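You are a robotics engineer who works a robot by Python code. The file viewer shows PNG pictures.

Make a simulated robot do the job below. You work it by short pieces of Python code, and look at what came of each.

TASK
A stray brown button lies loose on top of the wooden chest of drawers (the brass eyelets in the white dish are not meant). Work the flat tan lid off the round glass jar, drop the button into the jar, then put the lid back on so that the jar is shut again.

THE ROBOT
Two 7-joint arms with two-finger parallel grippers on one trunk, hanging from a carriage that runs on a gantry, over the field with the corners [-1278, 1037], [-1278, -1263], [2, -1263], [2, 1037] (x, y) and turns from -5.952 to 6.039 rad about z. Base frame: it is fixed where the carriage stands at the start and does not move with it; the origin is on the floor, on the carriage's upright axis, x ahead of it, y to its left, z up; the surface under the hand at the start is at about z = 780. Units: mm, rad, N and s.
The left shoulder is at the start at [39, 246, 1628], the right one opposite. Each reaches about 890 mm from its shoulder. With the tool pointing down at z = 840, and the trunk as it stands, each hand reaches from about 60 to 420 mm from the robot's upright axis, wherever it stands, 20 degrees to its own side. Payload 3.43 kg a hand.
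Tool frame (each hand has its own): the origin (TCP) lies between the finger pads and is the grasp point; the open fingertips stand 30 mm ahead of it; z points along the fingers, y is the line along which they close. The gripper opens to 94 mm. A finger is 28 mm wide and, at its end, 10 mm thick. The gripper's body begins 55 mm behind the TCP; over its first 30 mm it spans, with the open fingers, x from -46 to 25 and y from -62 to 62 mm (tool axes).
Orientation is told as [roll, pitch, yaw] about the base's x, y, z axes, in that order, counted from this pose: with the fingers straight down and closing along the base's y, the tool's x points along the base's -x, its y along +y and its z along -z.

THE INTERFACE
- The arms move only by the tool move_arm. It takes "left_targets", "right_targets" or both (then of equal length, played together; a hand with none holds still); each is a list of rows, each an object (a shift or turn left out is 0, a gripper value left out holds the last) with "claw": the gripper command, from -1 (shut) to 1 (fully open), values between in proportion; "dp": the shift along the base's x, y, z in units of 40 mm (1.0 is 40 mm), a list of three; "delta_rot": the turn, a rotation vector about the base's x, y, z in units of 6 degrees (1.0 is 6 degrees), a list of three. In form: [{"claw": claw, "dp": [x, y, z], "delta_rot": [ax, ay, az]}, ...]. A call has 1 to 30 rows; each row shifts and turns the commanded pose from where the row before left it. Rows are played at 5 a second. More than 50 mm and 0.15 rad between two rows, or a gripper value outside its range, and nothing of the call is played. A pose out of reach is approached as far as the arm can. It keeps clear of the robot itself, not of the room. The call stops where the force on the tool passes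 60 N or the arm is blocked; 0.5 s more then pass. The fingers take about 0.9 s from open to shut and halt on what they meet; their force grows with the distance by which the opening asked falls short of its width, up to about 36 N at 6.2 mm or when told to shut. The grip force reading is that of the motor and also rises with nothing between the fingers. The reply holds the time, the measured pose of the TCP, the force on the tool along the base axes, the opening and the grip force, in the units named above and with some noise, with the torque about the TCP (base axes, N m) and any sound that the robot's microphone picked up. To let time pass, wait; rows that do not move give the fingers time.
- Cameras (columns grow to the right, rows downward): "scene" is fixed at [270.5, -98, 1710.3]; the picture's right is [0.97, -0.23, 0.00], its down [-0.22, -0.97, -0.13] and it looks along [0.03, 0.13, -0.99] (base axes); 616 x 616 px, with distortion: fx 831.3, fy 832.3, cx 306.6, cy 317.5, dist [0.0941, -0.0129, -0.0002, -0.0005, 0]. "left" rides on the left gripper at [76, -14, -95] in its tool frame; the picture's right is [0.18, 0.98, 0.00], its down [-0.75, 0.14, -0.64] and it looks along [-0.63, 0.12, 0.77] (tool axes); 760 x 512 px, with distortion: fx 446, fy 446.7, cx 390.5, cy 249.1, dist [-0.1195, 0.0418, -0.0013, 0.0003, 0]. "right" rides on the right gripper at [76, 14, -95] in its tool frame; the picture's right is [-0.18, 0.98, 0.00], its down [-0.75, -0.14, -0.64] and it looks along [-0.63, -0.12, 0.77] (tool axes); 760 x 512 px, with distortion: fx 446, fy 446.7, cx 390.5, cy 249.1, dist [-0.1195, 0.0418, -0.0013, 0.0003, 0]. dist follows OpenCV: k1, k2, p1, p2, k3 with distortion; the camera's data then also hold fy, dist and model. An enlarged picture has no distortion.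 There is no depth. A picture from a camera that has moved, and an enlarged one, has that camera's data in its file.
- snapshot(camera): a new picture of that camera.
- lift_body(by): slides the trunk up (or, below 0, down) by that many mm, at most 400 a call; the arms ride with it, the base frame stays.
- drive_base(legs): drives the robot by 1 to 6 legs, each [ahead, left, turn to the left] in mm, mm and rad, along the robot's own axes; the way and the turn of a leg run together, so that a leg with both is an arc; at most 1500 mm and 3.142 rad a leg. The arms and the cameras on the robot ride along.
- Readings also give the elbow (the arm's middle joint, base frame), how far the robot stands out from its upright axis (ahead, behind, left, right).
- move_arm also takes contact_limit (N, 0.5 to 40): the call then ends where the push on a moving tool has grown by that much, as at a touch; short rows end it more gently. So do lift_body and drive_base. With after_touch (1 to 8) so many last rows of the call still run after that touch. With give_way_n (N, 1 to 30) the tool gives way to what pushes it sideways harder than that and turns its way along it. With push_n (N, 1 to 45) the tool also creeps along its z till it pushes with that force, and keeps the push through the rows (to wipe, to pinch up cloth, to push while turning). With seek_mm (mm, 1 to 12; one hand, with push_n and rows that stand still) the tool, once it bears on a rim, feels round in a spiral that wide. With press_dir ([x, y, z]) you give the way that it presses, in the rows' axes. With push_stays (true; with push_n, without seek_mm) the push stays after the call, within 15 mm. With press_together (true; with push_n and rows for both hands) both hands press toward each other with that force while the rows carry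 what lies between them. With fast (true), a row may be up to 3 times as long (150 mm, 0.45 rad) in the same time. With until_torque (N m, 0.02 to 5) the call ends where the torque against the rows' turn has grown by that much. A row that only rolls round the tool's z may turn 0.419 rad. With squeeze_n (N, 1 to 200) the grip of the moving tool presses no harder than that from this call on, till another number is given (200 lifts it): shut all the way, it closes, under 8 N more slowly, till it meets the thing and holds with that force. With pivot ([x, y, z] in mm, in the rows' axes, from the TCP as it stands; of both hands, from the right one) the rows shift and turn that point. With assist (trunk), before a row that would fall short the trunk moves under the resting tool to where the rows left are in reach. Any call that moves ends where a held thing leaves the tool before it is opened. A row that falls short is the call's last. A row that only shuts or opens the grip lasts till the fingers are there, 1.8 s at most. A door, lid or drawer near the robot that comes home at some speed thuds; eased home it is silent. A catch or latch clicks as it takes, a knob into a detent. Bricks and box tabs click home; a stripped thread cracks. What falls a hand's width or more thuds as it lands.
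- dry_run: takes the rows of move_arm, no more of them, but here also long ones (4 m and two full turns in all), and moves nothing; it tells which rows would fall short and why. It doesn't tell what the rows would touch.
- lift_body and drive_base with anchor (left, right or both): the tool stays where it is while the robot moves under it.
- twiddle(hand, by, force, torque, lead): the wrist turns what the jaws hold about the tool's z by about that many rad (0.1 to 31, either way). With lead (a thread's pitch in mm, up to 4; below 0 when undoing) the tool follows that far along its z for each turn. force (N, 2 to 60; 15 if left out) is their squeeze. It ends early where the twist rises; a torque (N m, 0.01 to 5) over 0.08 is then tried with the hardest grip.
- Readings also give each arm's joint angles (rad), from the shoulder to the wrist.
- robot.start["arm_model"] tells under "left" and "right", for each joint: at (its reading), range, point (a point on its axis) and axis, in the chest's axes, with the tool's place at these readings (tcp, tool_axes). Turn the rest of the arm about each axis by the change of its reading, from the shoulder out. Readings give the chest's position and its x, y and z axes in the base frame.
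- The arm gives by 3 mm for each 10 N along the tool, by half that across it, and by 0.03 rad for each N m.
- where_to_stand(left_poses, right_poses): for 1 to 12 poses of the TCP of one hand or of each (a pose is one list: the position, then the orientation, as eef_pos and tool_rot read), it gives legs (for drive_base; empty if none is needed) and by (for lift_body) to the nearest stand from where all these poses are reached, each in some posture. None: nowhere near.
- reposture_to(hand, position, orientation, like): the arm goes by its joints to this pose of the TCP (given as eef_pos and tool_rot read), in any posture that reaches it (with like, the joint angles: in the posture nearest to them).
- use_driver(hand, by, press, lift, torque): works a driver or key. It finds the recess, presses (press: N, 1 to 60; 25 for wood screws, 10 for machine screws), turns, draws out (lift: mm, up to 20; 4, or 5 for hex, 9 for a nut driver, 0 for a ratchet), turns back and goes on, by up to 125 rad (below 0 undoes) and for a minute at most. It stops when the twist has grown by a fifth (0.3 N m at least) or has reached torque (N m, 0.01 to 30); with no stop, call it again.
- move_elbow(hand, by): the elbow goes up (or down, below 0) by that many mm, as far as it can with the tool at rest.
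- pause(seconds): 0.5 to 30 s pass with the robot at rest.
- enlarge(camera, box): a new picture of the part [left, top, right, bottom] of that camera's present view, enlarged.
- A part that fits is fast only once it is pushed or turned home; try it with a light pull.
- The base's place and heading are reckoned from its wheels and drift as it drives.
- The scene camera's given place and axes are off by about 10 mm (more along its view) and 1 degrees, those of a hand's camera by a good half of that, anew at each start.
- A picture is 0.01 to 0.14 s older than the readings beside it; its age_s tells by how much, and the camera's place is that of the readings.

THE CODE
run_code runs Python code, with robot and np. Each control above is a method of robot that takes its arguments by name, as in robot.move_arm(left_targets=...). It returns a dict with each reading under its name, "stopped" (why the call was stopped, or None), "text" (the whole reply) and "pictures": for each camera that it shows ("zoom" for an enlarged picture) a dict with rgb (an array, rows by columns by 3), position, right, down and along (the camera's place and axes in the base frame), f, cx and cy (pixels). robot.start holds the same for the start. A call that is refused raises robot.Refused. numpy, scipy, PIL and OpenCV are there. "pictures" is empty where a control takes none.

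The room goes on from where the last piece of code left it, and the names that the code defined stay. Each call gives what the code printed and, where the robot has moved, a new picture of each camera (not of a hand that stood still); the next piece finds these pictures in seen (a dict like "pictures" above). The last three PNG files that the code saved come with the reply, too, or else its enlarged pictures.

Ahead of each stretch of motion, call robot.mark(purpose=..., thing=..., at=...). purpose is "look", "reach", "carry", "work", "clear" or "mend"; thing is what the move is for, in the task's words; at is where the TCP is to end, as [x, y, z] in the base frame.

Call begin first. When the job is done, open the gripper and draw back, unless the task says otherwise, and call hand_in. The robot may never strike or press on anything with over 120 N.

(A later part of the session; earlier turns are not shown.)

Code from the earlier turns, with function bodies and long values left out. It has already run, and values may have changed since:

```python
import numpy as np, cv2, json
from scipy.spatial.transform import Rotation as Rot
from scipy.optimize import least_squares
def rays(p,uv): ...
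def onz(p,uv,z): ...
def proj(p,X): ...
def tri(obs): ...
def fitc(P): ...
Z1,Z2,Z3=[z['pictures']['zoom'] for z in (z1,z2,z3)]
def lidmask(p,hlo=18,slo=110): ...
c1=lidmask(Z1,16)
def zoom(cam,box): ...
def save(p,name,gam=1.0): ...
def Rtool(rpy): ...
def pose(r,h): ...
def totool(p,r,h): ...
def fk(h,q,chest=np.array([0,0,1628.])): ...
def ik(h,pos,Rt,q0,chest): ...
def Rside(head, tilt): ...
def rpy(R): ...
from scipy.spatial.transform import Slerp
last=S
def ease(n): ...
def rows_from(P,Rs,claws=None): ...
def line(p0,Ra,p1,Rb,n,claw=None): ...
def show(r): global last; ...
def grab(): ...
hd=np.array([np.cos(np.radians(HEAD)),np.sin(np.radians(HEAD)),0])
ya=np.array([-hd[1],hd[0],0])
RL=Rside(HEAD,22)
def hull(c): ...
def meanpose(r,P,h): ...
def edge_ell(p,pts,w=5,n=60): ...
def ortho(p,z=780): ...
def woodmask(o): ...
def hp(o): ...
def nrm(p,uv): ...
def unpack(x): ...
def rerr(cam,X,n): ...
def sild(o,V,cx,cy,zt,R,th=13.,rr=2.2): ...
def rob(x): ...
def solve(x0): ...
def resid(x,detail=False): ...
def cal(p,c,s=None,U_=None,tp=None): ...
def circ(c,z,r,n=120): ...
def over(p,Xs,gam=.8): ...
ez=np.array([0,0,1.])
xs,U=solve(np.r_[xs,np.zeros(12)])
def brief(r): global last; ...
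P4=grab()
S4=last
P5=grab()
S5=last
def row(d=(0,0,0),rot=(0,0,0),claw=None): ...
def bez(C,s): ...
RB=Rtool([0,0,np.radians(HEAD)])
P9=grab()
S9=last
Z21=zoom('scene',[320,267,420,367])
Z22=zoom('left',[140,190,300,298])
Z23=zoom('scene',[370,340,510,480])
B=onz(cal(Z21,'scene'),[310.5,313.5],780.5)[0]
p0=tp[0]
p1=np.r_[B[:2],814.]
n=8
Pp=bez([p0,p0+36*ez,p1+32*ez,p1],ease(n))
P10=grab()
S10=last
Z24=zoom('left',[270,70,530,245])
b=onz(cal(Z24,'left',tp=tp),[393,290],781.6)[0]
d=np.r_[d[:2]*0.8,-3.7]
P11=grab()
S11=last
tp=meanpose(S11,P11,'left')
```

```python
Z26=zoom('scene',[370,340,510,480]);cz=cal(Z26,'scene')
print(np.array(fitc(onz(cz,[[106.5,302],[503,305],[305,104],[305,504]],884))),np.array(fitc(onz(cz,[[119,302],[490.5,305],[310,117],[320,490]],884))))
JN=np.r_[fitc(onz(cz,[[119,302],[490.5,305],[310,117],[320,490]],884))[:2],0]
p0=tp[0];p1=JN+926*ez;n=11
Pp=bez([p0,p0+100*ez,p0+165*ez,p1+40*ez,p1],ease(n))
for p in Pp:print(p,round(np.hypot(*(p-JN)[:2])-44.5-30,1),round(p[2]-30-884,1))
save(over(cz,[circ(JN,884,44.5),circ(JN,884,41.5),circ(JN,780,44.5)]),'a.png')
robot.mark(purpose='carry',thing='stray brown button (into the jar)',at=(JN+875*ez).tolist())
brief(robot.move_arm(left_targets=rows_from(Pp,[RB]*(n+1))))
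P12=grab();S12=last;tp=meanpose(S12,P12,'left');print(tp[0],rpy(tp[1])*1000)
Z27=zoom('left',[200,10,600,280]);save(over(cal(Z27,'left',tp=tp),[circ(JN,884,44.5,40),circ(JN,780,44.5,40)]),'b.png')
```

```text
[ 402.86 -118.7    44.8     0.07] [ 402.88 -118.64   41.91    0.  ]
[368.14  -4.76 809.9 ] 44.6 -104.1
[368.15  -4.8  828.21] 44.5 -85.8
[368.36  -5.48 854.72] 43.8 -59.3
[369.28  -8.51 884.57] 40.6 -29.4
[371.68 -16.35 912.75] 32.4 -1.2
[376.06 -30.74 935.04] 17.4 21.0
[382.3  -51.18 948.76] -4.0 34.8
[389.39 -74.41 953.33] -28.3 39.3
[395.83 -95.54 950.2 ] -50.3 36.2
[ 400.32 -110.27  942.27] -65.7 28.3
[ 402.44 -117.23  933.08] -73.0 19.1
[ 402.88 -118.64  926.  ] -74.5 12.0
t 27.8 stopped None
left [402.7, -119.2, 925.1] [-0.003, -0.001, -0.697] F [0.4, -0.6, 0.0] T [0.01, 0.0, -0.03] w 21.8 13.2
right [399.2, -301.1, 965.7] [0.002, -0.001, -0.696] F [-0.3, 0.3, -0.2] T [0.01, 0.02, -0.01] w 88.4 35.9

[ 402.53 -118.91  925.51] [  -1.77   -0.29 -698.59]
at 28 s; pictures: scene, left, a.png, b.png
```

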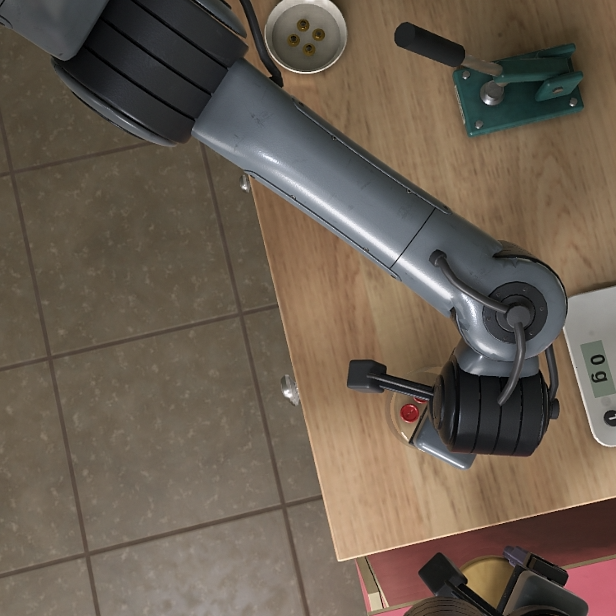

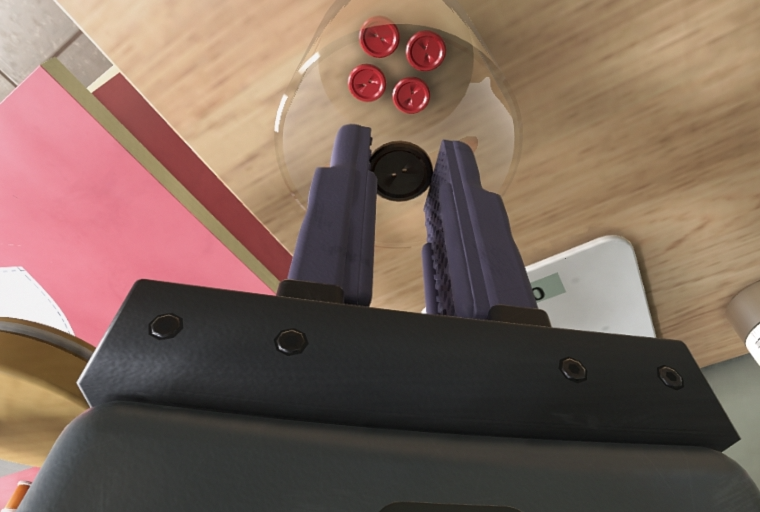

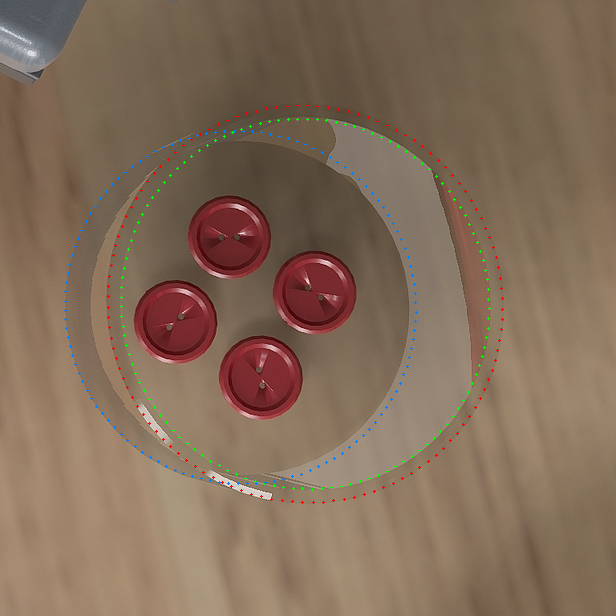

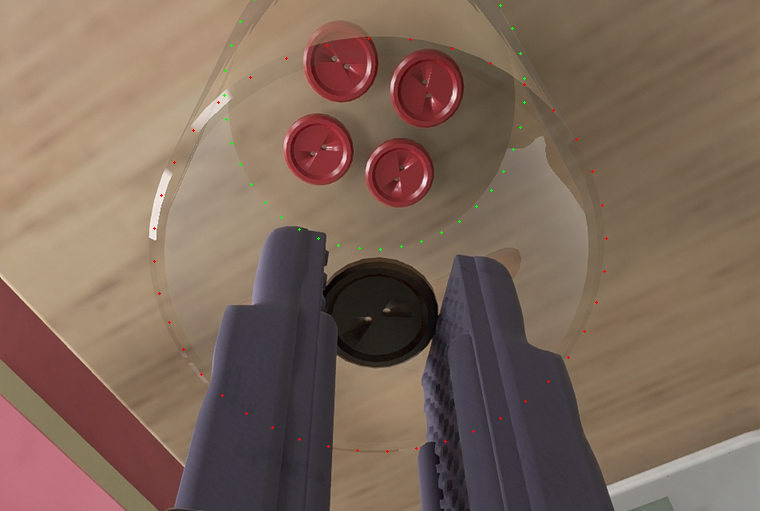

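```python
L=line(tp[0],RB,JN+875*ez,RB,5)+[row(claw=-0.35)]
brief(robot.move_arm(left_targets=L))
P13=grab();S13=last;tp=meanpose(S13,P13,'left');print(tp[0],rpy(tp[1])*1000)
```

```text
t 30.0 stopped None
left [404.1, -117.1, 874.3] [0.0, 0.002, -0.698] F [0.0, 0.5, -0.2] T [0.0, -0.01, 0.02] w 31.2 0.1
right [399.2, -301.1, 965.7] [0.002, -0.001, -0.696] F [-0.2, 0.3, 0.1] T [0.04, 0.0, 0.01] w 88.4 35.4

[ 403.31 -116.87  874.72] [  -0.27    1.95 -697.41]
at 30 s; pictures: scene, left
```

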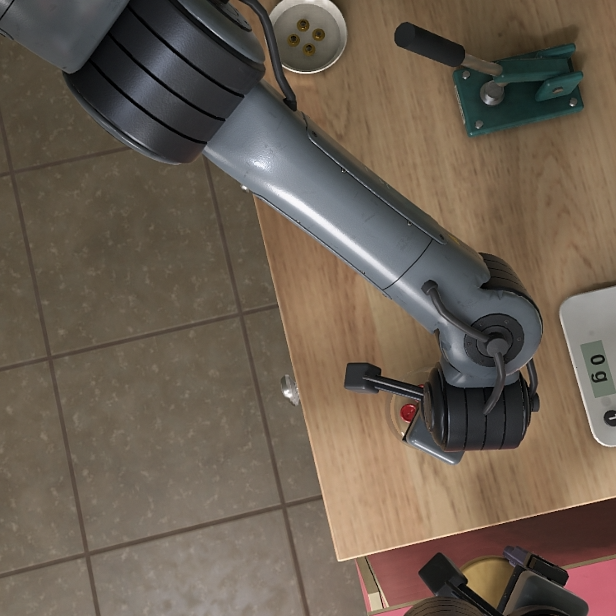

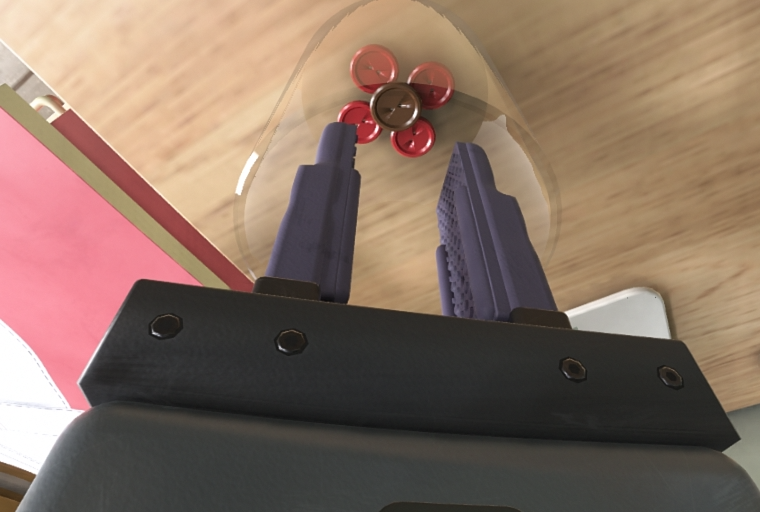

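```python
p0=tp[0];p1=JN-145*hd+917*ez;n=14
Pp=bez([p0,p0+70*ez,p0+115*ez,p1+55*ez+50*hd,p1],ease(n))
u=np.clip((np.arange(n+1)-3)/(n-3.),0,1);u=0.55*u+0.45*(3*u**2-2*u**3)
Rs=Slerp([0,1],Rot.from_matrix([tp[1],RL]))(u).as_matrix()
fq=np.array([[x,y,z] for x in(-14,14) for y in(-29,29) for z in np.arange(-40,31,5)])
for p,R in zip(Pp,Rs):
    X=p+fq@R.T;r_=np.hypot(*(X-JN)[:,:2].T);dd=np.hypot(np.maximum(abs(r_-43.3)-1.5,0),np.maximum(X[:,2]-884,0));print(p,round(dd.min(),1),round(X[:,2].min()))
cl=[None]*n;cl[6]=1
L=rows_from(Pp,Rs,cl);d=robot.dry_run(left_targets=L);print(d['text'])
if 'every row' in d['text']:
    robot.mark(purpose='clear',thing='round glass jar (button dropped in)',at=p1.tolist())
    brief(robot.move_arm(left_targets=L))
    P14=grab();S14=last
    Z28=zoom('scene',[370,340,510,480]);save(over(cal(Z28,'scene'),[circ(JN,884,44.8,60)]),'a.png')
```

```text
[ 403.31 -116.87  874.72] 7.7 845
[ 403.3  -116.86  884.19] 7.7 854
[ 403.14 -116.72  897.6 ] 7.7 868
[ 402.39 -116.11  913.27] 7.2 883
[ 400.3  -114.42  929.31] 16.0 898
[ 395.98 -110.91  943.87] 28.6 912
[ 388.66 -104.97  955.28] 38.7 923
[378.04 -96.33 962.31] 45.2 929
[364.49 -85.28 964.36] 48.6 931
[349.02 -72.65 961.52] 51.6 929
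[333.15 -59.65 954.59] 56.3 924
[318.46 -47.57 944.91] 63.1 915
[306.26 -37.49 934.21] 70.4 907
[297.31 -30.05 924.31] 75.2 899
[291.8  -25.44 917.  ] 78.9 893
every row is in reach
t 33.3 stopped None
left [291.5, -27.5, 917.9] [0.004, -1.191, -0.703] F [0.7, -1.0, 0.9] T [0.01, 0.02, -0.02] w 94.0 0.0
right [399.5, -301.1, 965.8] [0.002, -0.001, -0.696] F [-0.6, 0.3, -0.4] T [-0.02, 0.02, -0.02] w 88.4 36.4
at 33 s; pictures: scene, left, a.png
```

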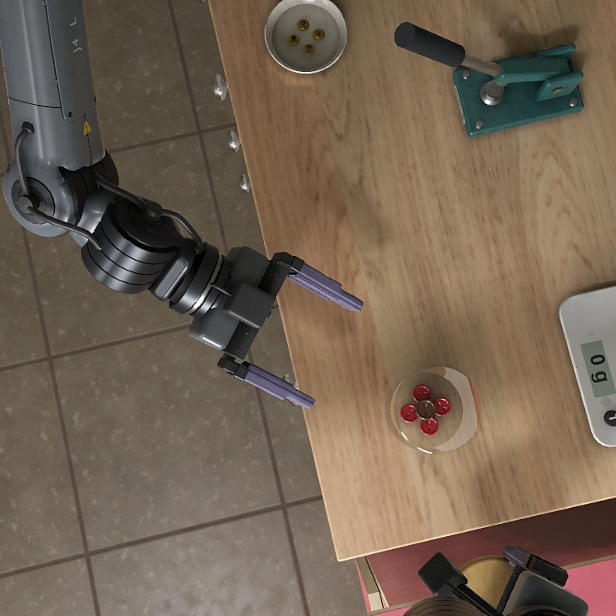

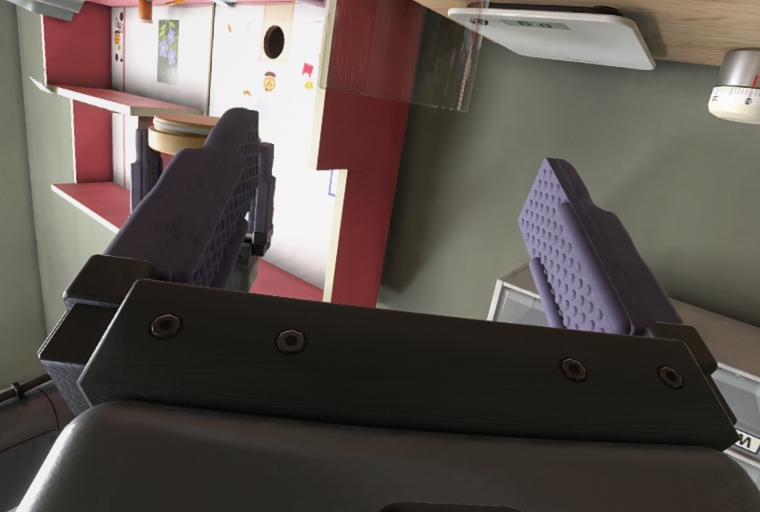

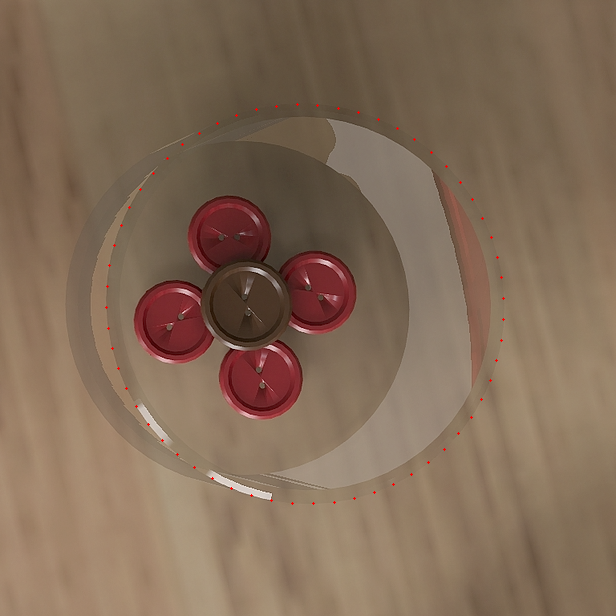

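```python
def lid_in_hand():
    Z=zoom('right',[200,30,600,300])
    e=edge_ell(Z,[(117,265),(128,338),(165,405),(250,464),(360,486),(470,462),(550,405),(595,335),(605,270),(597,205),(135,185)]);e=e[(e[:,1]>200)]
    o,R=U['mt']['right'];Rf=np.diag([-1.,1,-1]);V=nrm(Z,e)@(Rf@R).T
    s=least_squares(lambda x:sild(Rf@o,V,x[0],x[1],x[2],U['lid'][3]),[0,0,-18],loss='soft_l1',f_scale=.2)
    return s.x,np.median(abs(s.fun))
lh,e_=lid_in_hand();print('lid in hand (along, side, top)',lh,e_)
pR,RRm=meanpose(S14,P14,'right');print(pR,rpy(RRm)*1000)
RG=Rot.from_matrix([meanpose(S4,P4,'right')[1],meanpose(S5,P5,'right')[1]]).mean().as_matrix();print(rpy(RG)*1000)
p1=JN-lh[0]*hd-lh[1]*ya+932*ez;n=9
Pp=bez([pR,pR+[0,70,0],p1+38*ez,p1],ease(n));print(Pp)
Rs=Slerp([0,1],Rot.from_matrix([RRm,RG]))(np.clip(ease(n),0,1)).as_matrix()
robot.mark(purpose='carry',thing='flat tan lid (back onto the jar)',at=(JN+917*ez).tolist())
brief(robot.move_arm(right_targets=rows_from(Pp,Rs)))
P15=grab();S15=last;tr=meanpose(S15,P15,'right');tl=meanpose(S15,P15,'left');print(tr[0],rpy(tr[1])*1000)
Z29=zoom('left',[285,45,505,193]);Z30=zoom('right',[230,0,550,215])
save(Z29,'a.png',.7);save(over(cal(Z30,'right',tp=tr),[circ(JN,884,44.8,50),circ(JN,780,44.8,40)]),'b.png')
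```

```text
lid in hand (along, side, top) [ -0.87  -0.07 -18.4 ] 0.07899463757932468
[ 399.58 -300.24  965.31] [   3.23   -1.31 -695.48]
[  -0.49   -0.82 -692.37]
[[ 399.58 -300.24  965.31]
 [ 399.63 -286.96  965.36]
 [ 399.86 -264.15  965.48]
 [ 400.37 -233.85  965.36]
 [ 401.15 -200.03  964.19]
 [ 402.02 -167.99  961.01]
 [ 402.8  -142.73  955.19]
 [ 403.32 -127.04  947.14]
 [ 403.55 -120.37  938.51]
 [ 403.59 -119.15  932.  ]]
t 35.5 stopped None
left [291.2, -27.6, 917.6] [0.007, -1.186, -0.703] F [-0.6, 0.0, 1.0] T [0.01, 0.0, 0.01] w 94.0 0.0
right [403.6, -120.2, 931.9] [0.002, -0.001, -0.696] F [-0.3, -0.4, -0.5] T [0.02, 0.01, 0.0] w 88.4 35.9

[ 404.21 -119.7   932.04] [   3.12   -1.32 -695.26]
at 35 s; pictures: scene, right, a.png, b.png
```

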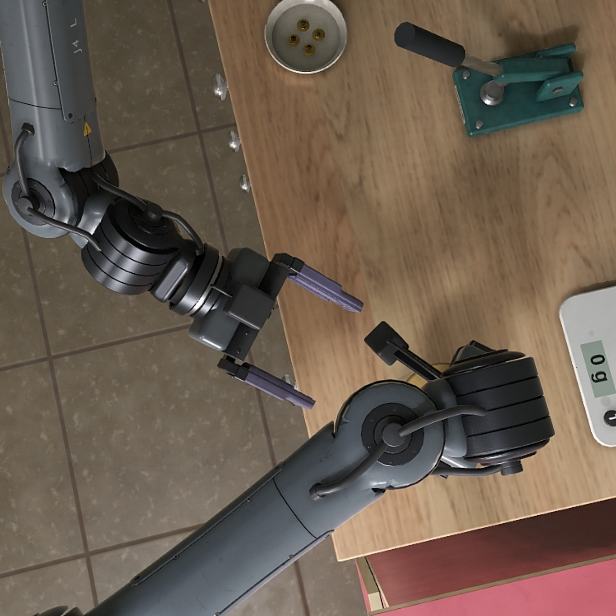

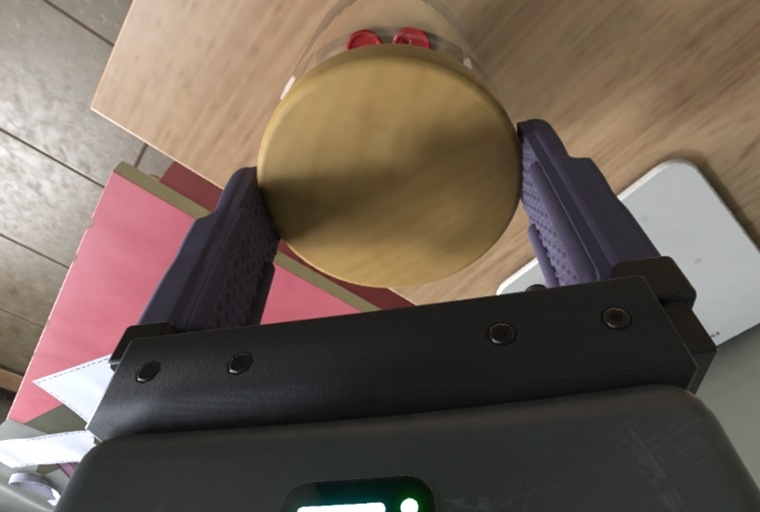

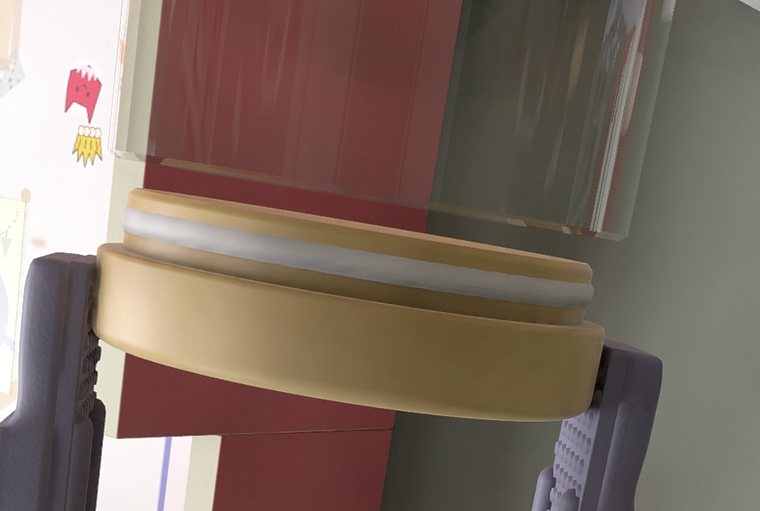

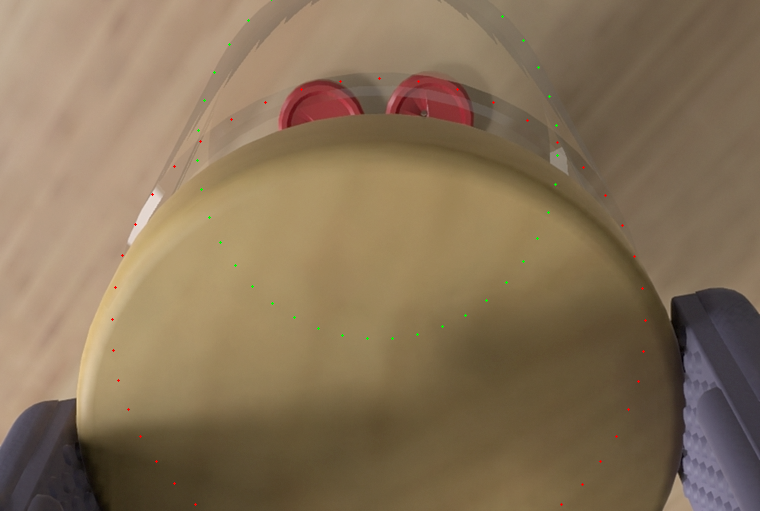

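```python
c29=cal(Z29,'left',tp=tl);c30=cal(Z30,'right',tp=tr)
def onpl(c,uv):
    v=rays(c,uv);t=((JN-c['position'])@hd)/(v@hd);X=c['position']+v*t[:,None];return np.c_[(X-JN)@ya,X[:,2]]
print('rim',onpl(c29,[[110,150],[628,237]]),'lid',onpl(c29,[[98,250],[605,332]]),'plug',onpl(c29,[[131,190],[591,266]]),sep='\n')
Z31=zoom('right',[270,5,510,125]);c31=cal(Z31,'right',tp=tr)
lc=tr[0]+tr[1]@np.array([-lh[0],lh[1],-lh[2]+15]);print('lid underside centre',lc,(lc-JN)@hd,(lc-JN)@ya)
X=onz(c30,[[380,73.5],[300,85],[230,115],[460,82],[530,112]],884);print(np.hypot(*(X-JN)[:,:2].T))
X=onz(c30,[[380,114],[300,124],[230,150],[460,122],[530,150]],lc[2]+0.7);print(np.hypot(*(X-lc)[:,:2].T))
a=over(c31,[circ(JN,884,44.8,60),circ(JN,884,41.9,60),circ(lc,lc[2]+.7,44.8,60),circ(JN,780,44.8,60)]);save(cv2.resize(a,None,fx=2,fy=2,interpolation=cv2.INTER_CUBIC),'a.png')
```

```text
rim
[[-44.36 883.46]
 [ 46.48 883.53]]
lid
[[-44.74 899.94]
 [ 45.83 900.13]]
plug
[[-40.19 889.29]
 [ 40.97 889.35]]
lid underside centre [ 403.59 -119.14  898.64] 0.8716655378213585 0.07588058405967323
[45.4  45.31 45.34 45.81 45.93]
[44.79 44.83 45.03 45.05 45.  ]
at 35 s; pictures: a.png
```

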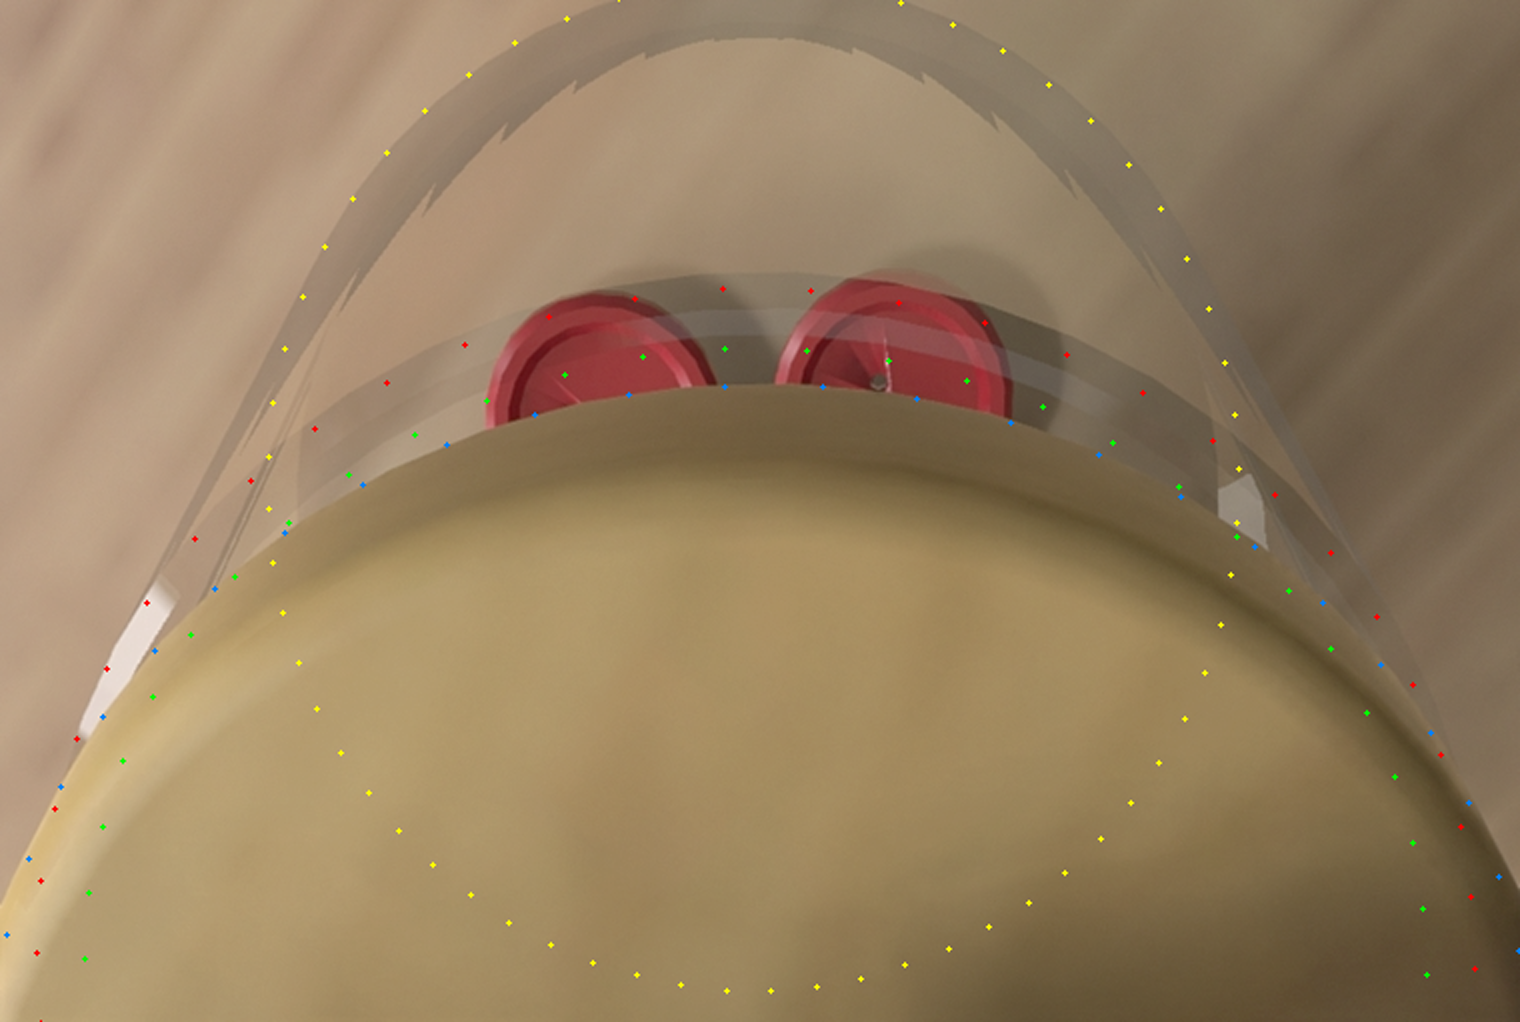

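```python
c=-1.3*hd+0.5*ya
Rr=[row(c*.6-1.5*ez),row(c*.4-2.5*ez)]+[row(-2.5*ez)]*2+[row(-1.7*ez)]*4
brief(robot.move_arm(right_targets=Rr,contact_limit=8,squeeze_n=200))
P16=grab();S16=last;tr=meanpose(S16,P16,'right');print(tr[0],rpy(tr[1])*1000,lid_in_hand())
Z32=zoom('left',[285,45,505,193]);save(Z32,'a.png',.7)
```

```text
t 37.5 stopped None
left [291.9, -27.3, 917.7] [0.007, -1.188, -0.703] F [0.4, -1.0, -0.1] T [0.04, 0.01, -0.02] w 94.0 0.1
right [403.4, -117.5, 918.2] [0.002, -0.001, -0.696] F [0.4, -1.2, 5.0] T [-0.05, 0.03, 0.0] w 88.4 36.0

[ 403.44 -117.99  917.88] [   1.77   -1.66 -695.57] (array([ -0.85,  -0.27, -18.46]), np.float64(0.09364714111819006))
at 38 s; pictures: scene, right, a.png
```

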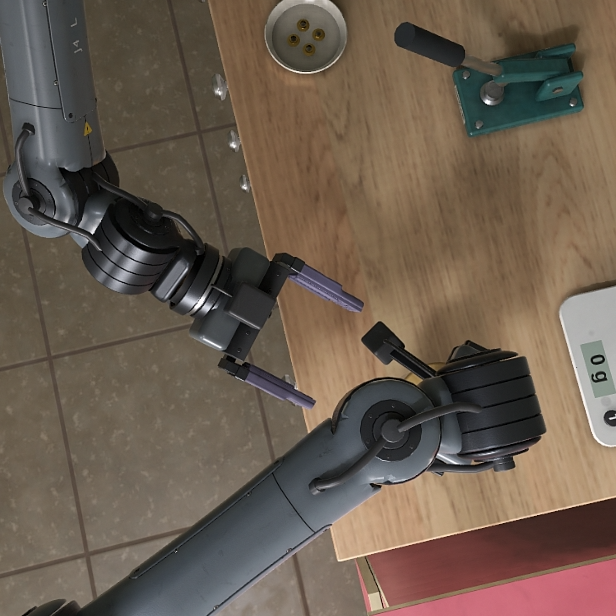

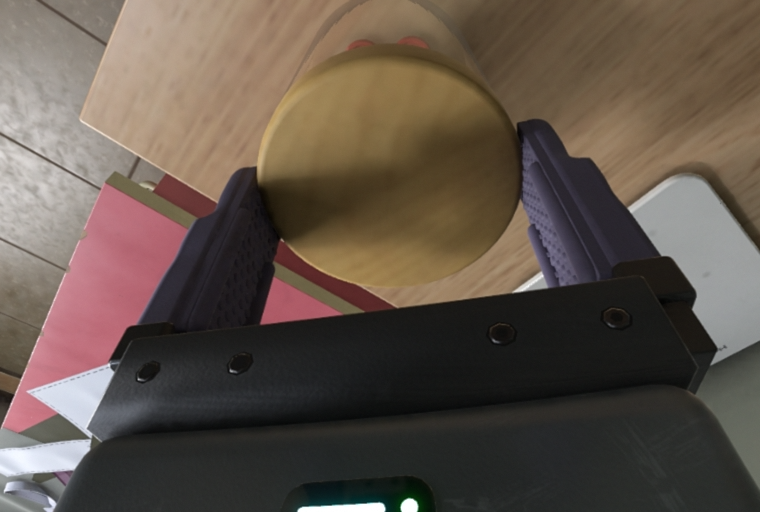

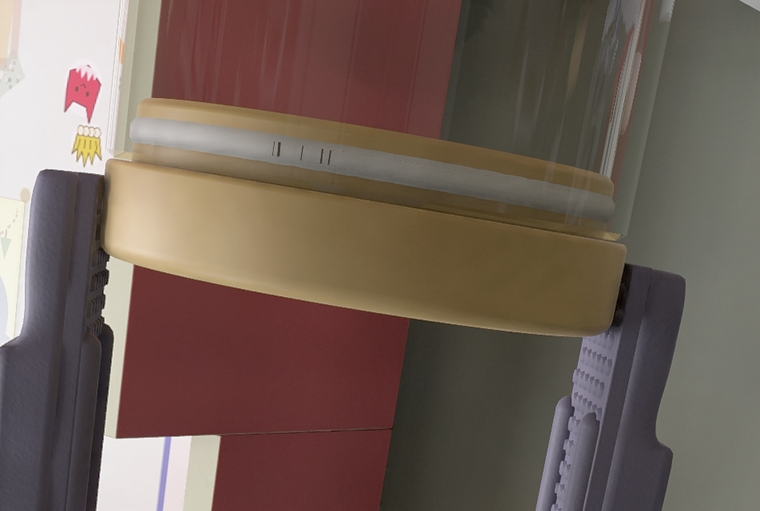

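```python
robot.mark(purpose='work',thing='flat tan lid (press it home)',at=(JN+916.5*ez).tolist())
brief(robot.move_arm(right_targets=[row(-1.75*ez)]*4))
P17=grab();S17=last;tr=meanpose(S17,P17,'right');print(tr[0],rpy(tr[1])*1000,lid_in_hand())
Z33=zoom('left',[285,45,505,193]);save(Z33,'a.png',.7)
```

```text
t 38.5 stopped None
left [292.0, -27.3, 920.2] [0.003, -1.188, -0.699] F [-0.6, -0.1, -0.3] T [-0.02, -0.01, 0.0] w 94.0 0.1
right [403.4, -119.3, 917.3] [-0.002, 0.0, -0.696] F [-5.9, -3.5, 22.1] T [-0.15, 0.16, -0.01] w 88.4 35.9
heard: snap
[ 404.17 -118.23  917.22] [  -0.91   -0.57 -695.47] (array([ -0.86,  -0.24, -18.44]), np.float64(0.08032820122605577))
at 39 s; pictures: scene, a.png
```

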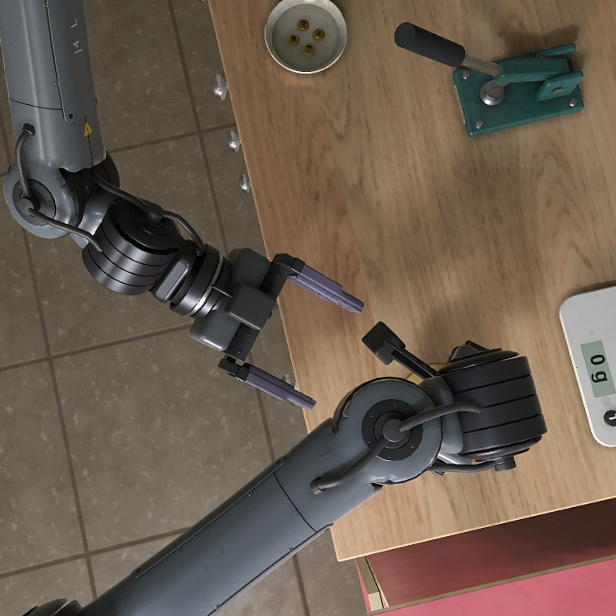

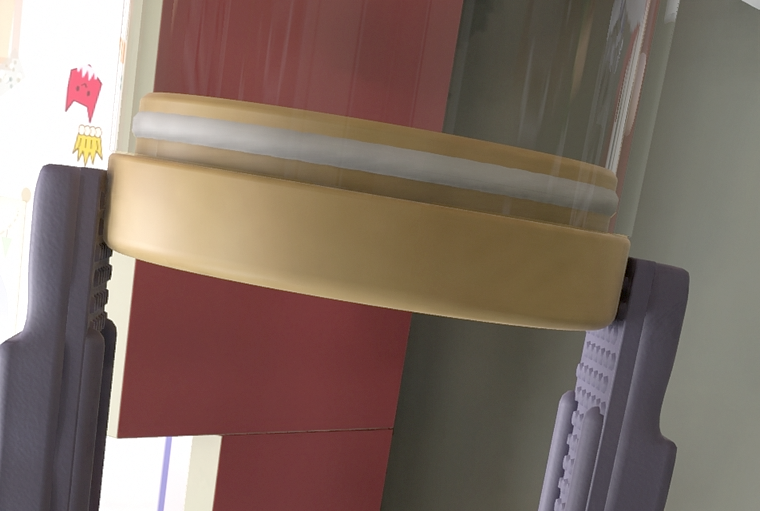

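```python
robot.mark(purpose='work',thing='flat tan lid (light pull to check it holds)',at=(JN+919*ez).tolist())
brief(robot.move_arm(right_targets=[row(4*ez),row(3.5*ez),row(2.2*ez),row(),row(),row()]))
P18=grab();S18=last;tr=meanpose(S18,P18,'right');print(tr[0],rpy(tr[1])*1000,lid_in_hand())
Z34=zoom('left',[285,45,505,193]);save(Z34,'a.png',.7)
```

```text
t 39.8 stopped None
left [290.1, -26.9, 919.3] [0.005, -1.186, -0.701] F [0.3, 1.0, 0.0] T [0.02, 0.0, 0.01] w 94.0 0.0
right [401.8, -118.3, 917.4] [0.0, 0.002, -0.696] F [-1.7, 0.0, -3.3] T [-0.05, -0.01, 0.02] w 88.4 36.5
left_mean force: [-0.24, -0.02, -0.02]
right_mean force: [0.16, -0.09, -2.45]
[ 403.18 -117.28  917.01] [   0.82    0.58 -694.81] (array([ -0.74,  -0.24, -18.56]), np.float64(0.07252962461326207))
at 40 s; pictures: scene, a.png
```

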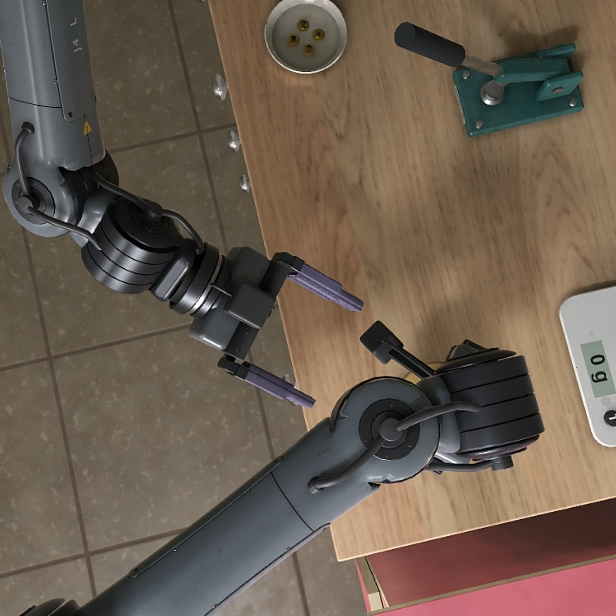

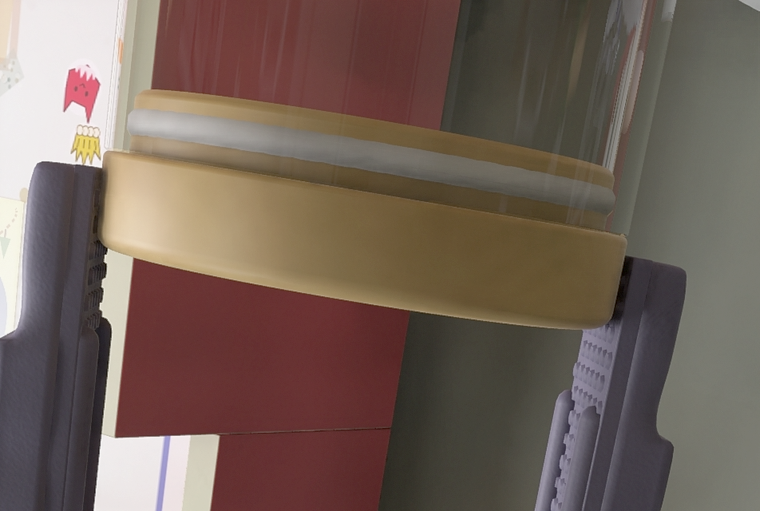

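```python
p1=np.array([385,-250,1000.])
robot.mark(purpose='clear',thing='flat tan lid (jar shut)',at=p1.tolist())
brief(robot.move_arm(right_targets=[row(-0.8*ez),row(claw=1)]))
if last['right_grip_width']>93:
    p0=tr[0];n=9;Pp=bez([p0,p0+55*ez,p0+85*ez,p1+[5,60,0],p1],ease(n))
    brief(robot.move_arm(right_targets=rows_from(Pp,[RG]*(n+1))))
P19=grab();S19=last
Z35=zoom('left',[285,45,505,193]);save(Z35,'a.png',.7)
Z36=zoom('scene',[370,340,510,480]);save(Z36,'b.png',.8)
print(np.array(fitc(onz(cal(Z36,'scene'),hull(lidmask(Z36,16)),895))),np.array(fitc(onz(cal(Z1,'scene'),hull(c1),895))))
```

```text
t 40.7 stopped None
left [290.2, -27.2, 919.2] [0.005, -1.186, -0.701] F [-0.2, 0.5, -0.6] T [-0.05, 0.03, 0.02] w 94.0 0.0
right [403.8, -118.8, 918.1] [0.001, 0.001, -0.694] F [-0.7, 0.6, 0.1] T [0.04, -0.02, -0.03] w 94.2 0.1

t 43.0 stopped None
left [290.2, -27.0, 919.1] [0.005, -1.186, -0.701] F [-0.3, -0.4, -0.9] T [0.02, 0.01, -0.01] w 94.0 0.1
right [382.9, -250.7, 1000.9] [0.001, 0.001, -0.694] F [0.2, 0.6, -0.3] T [-0.01, 0.01, 0.01] w 94.2 0.0

[ 401.8  -117.16   45.21    0.31] [ 401.65 -117.06   45.22    0.3 ]
at 43 s; pictures: scene, right, a.png, b.png
```

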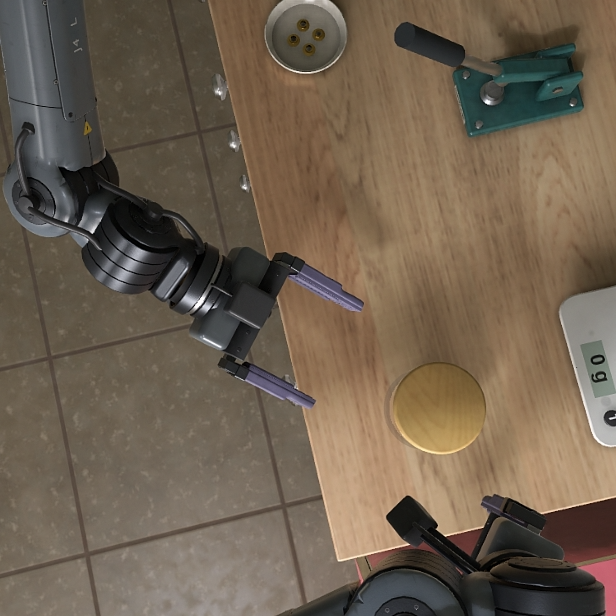

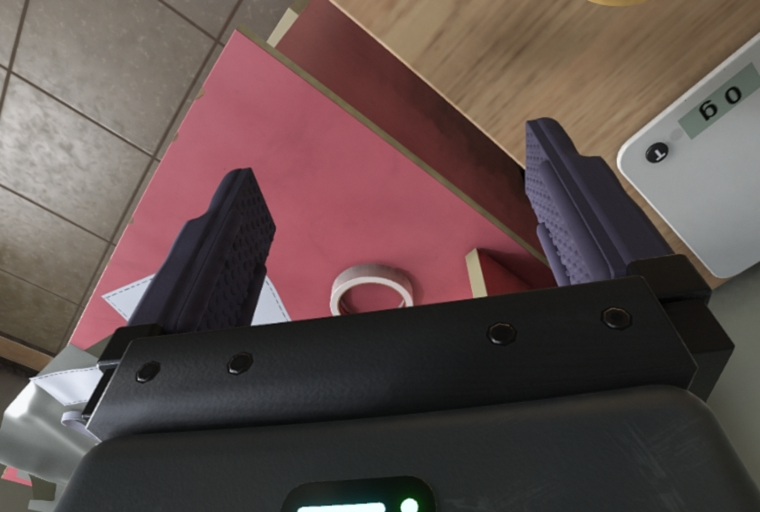

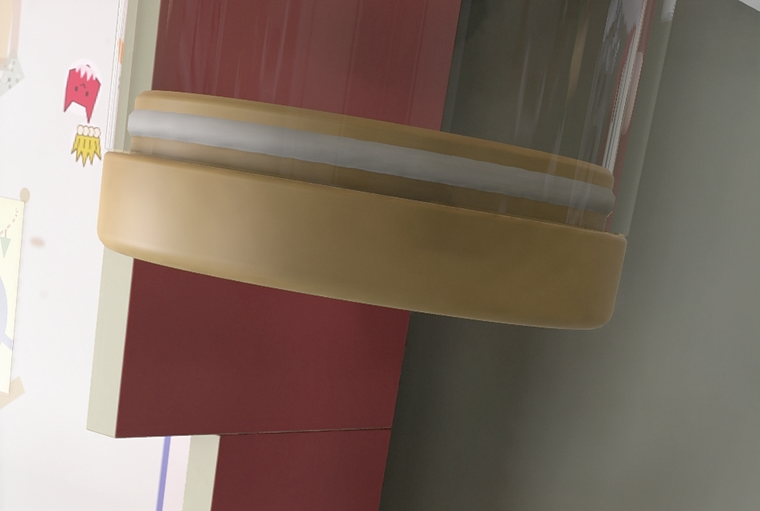

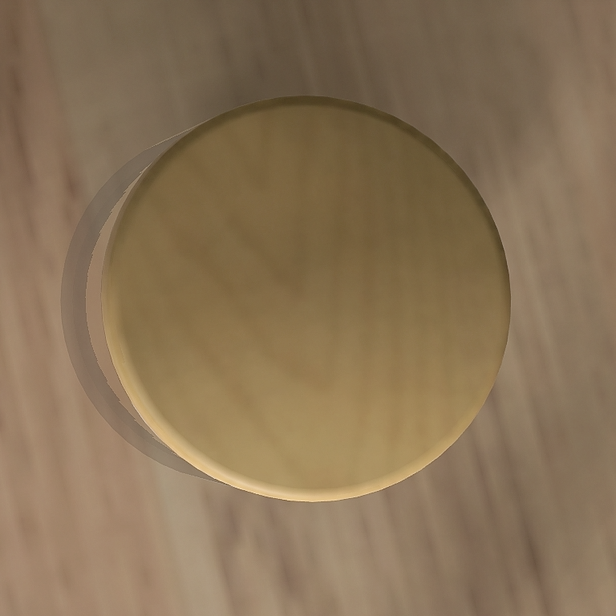

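Request:
hand_in()

```text
Handed in.
```

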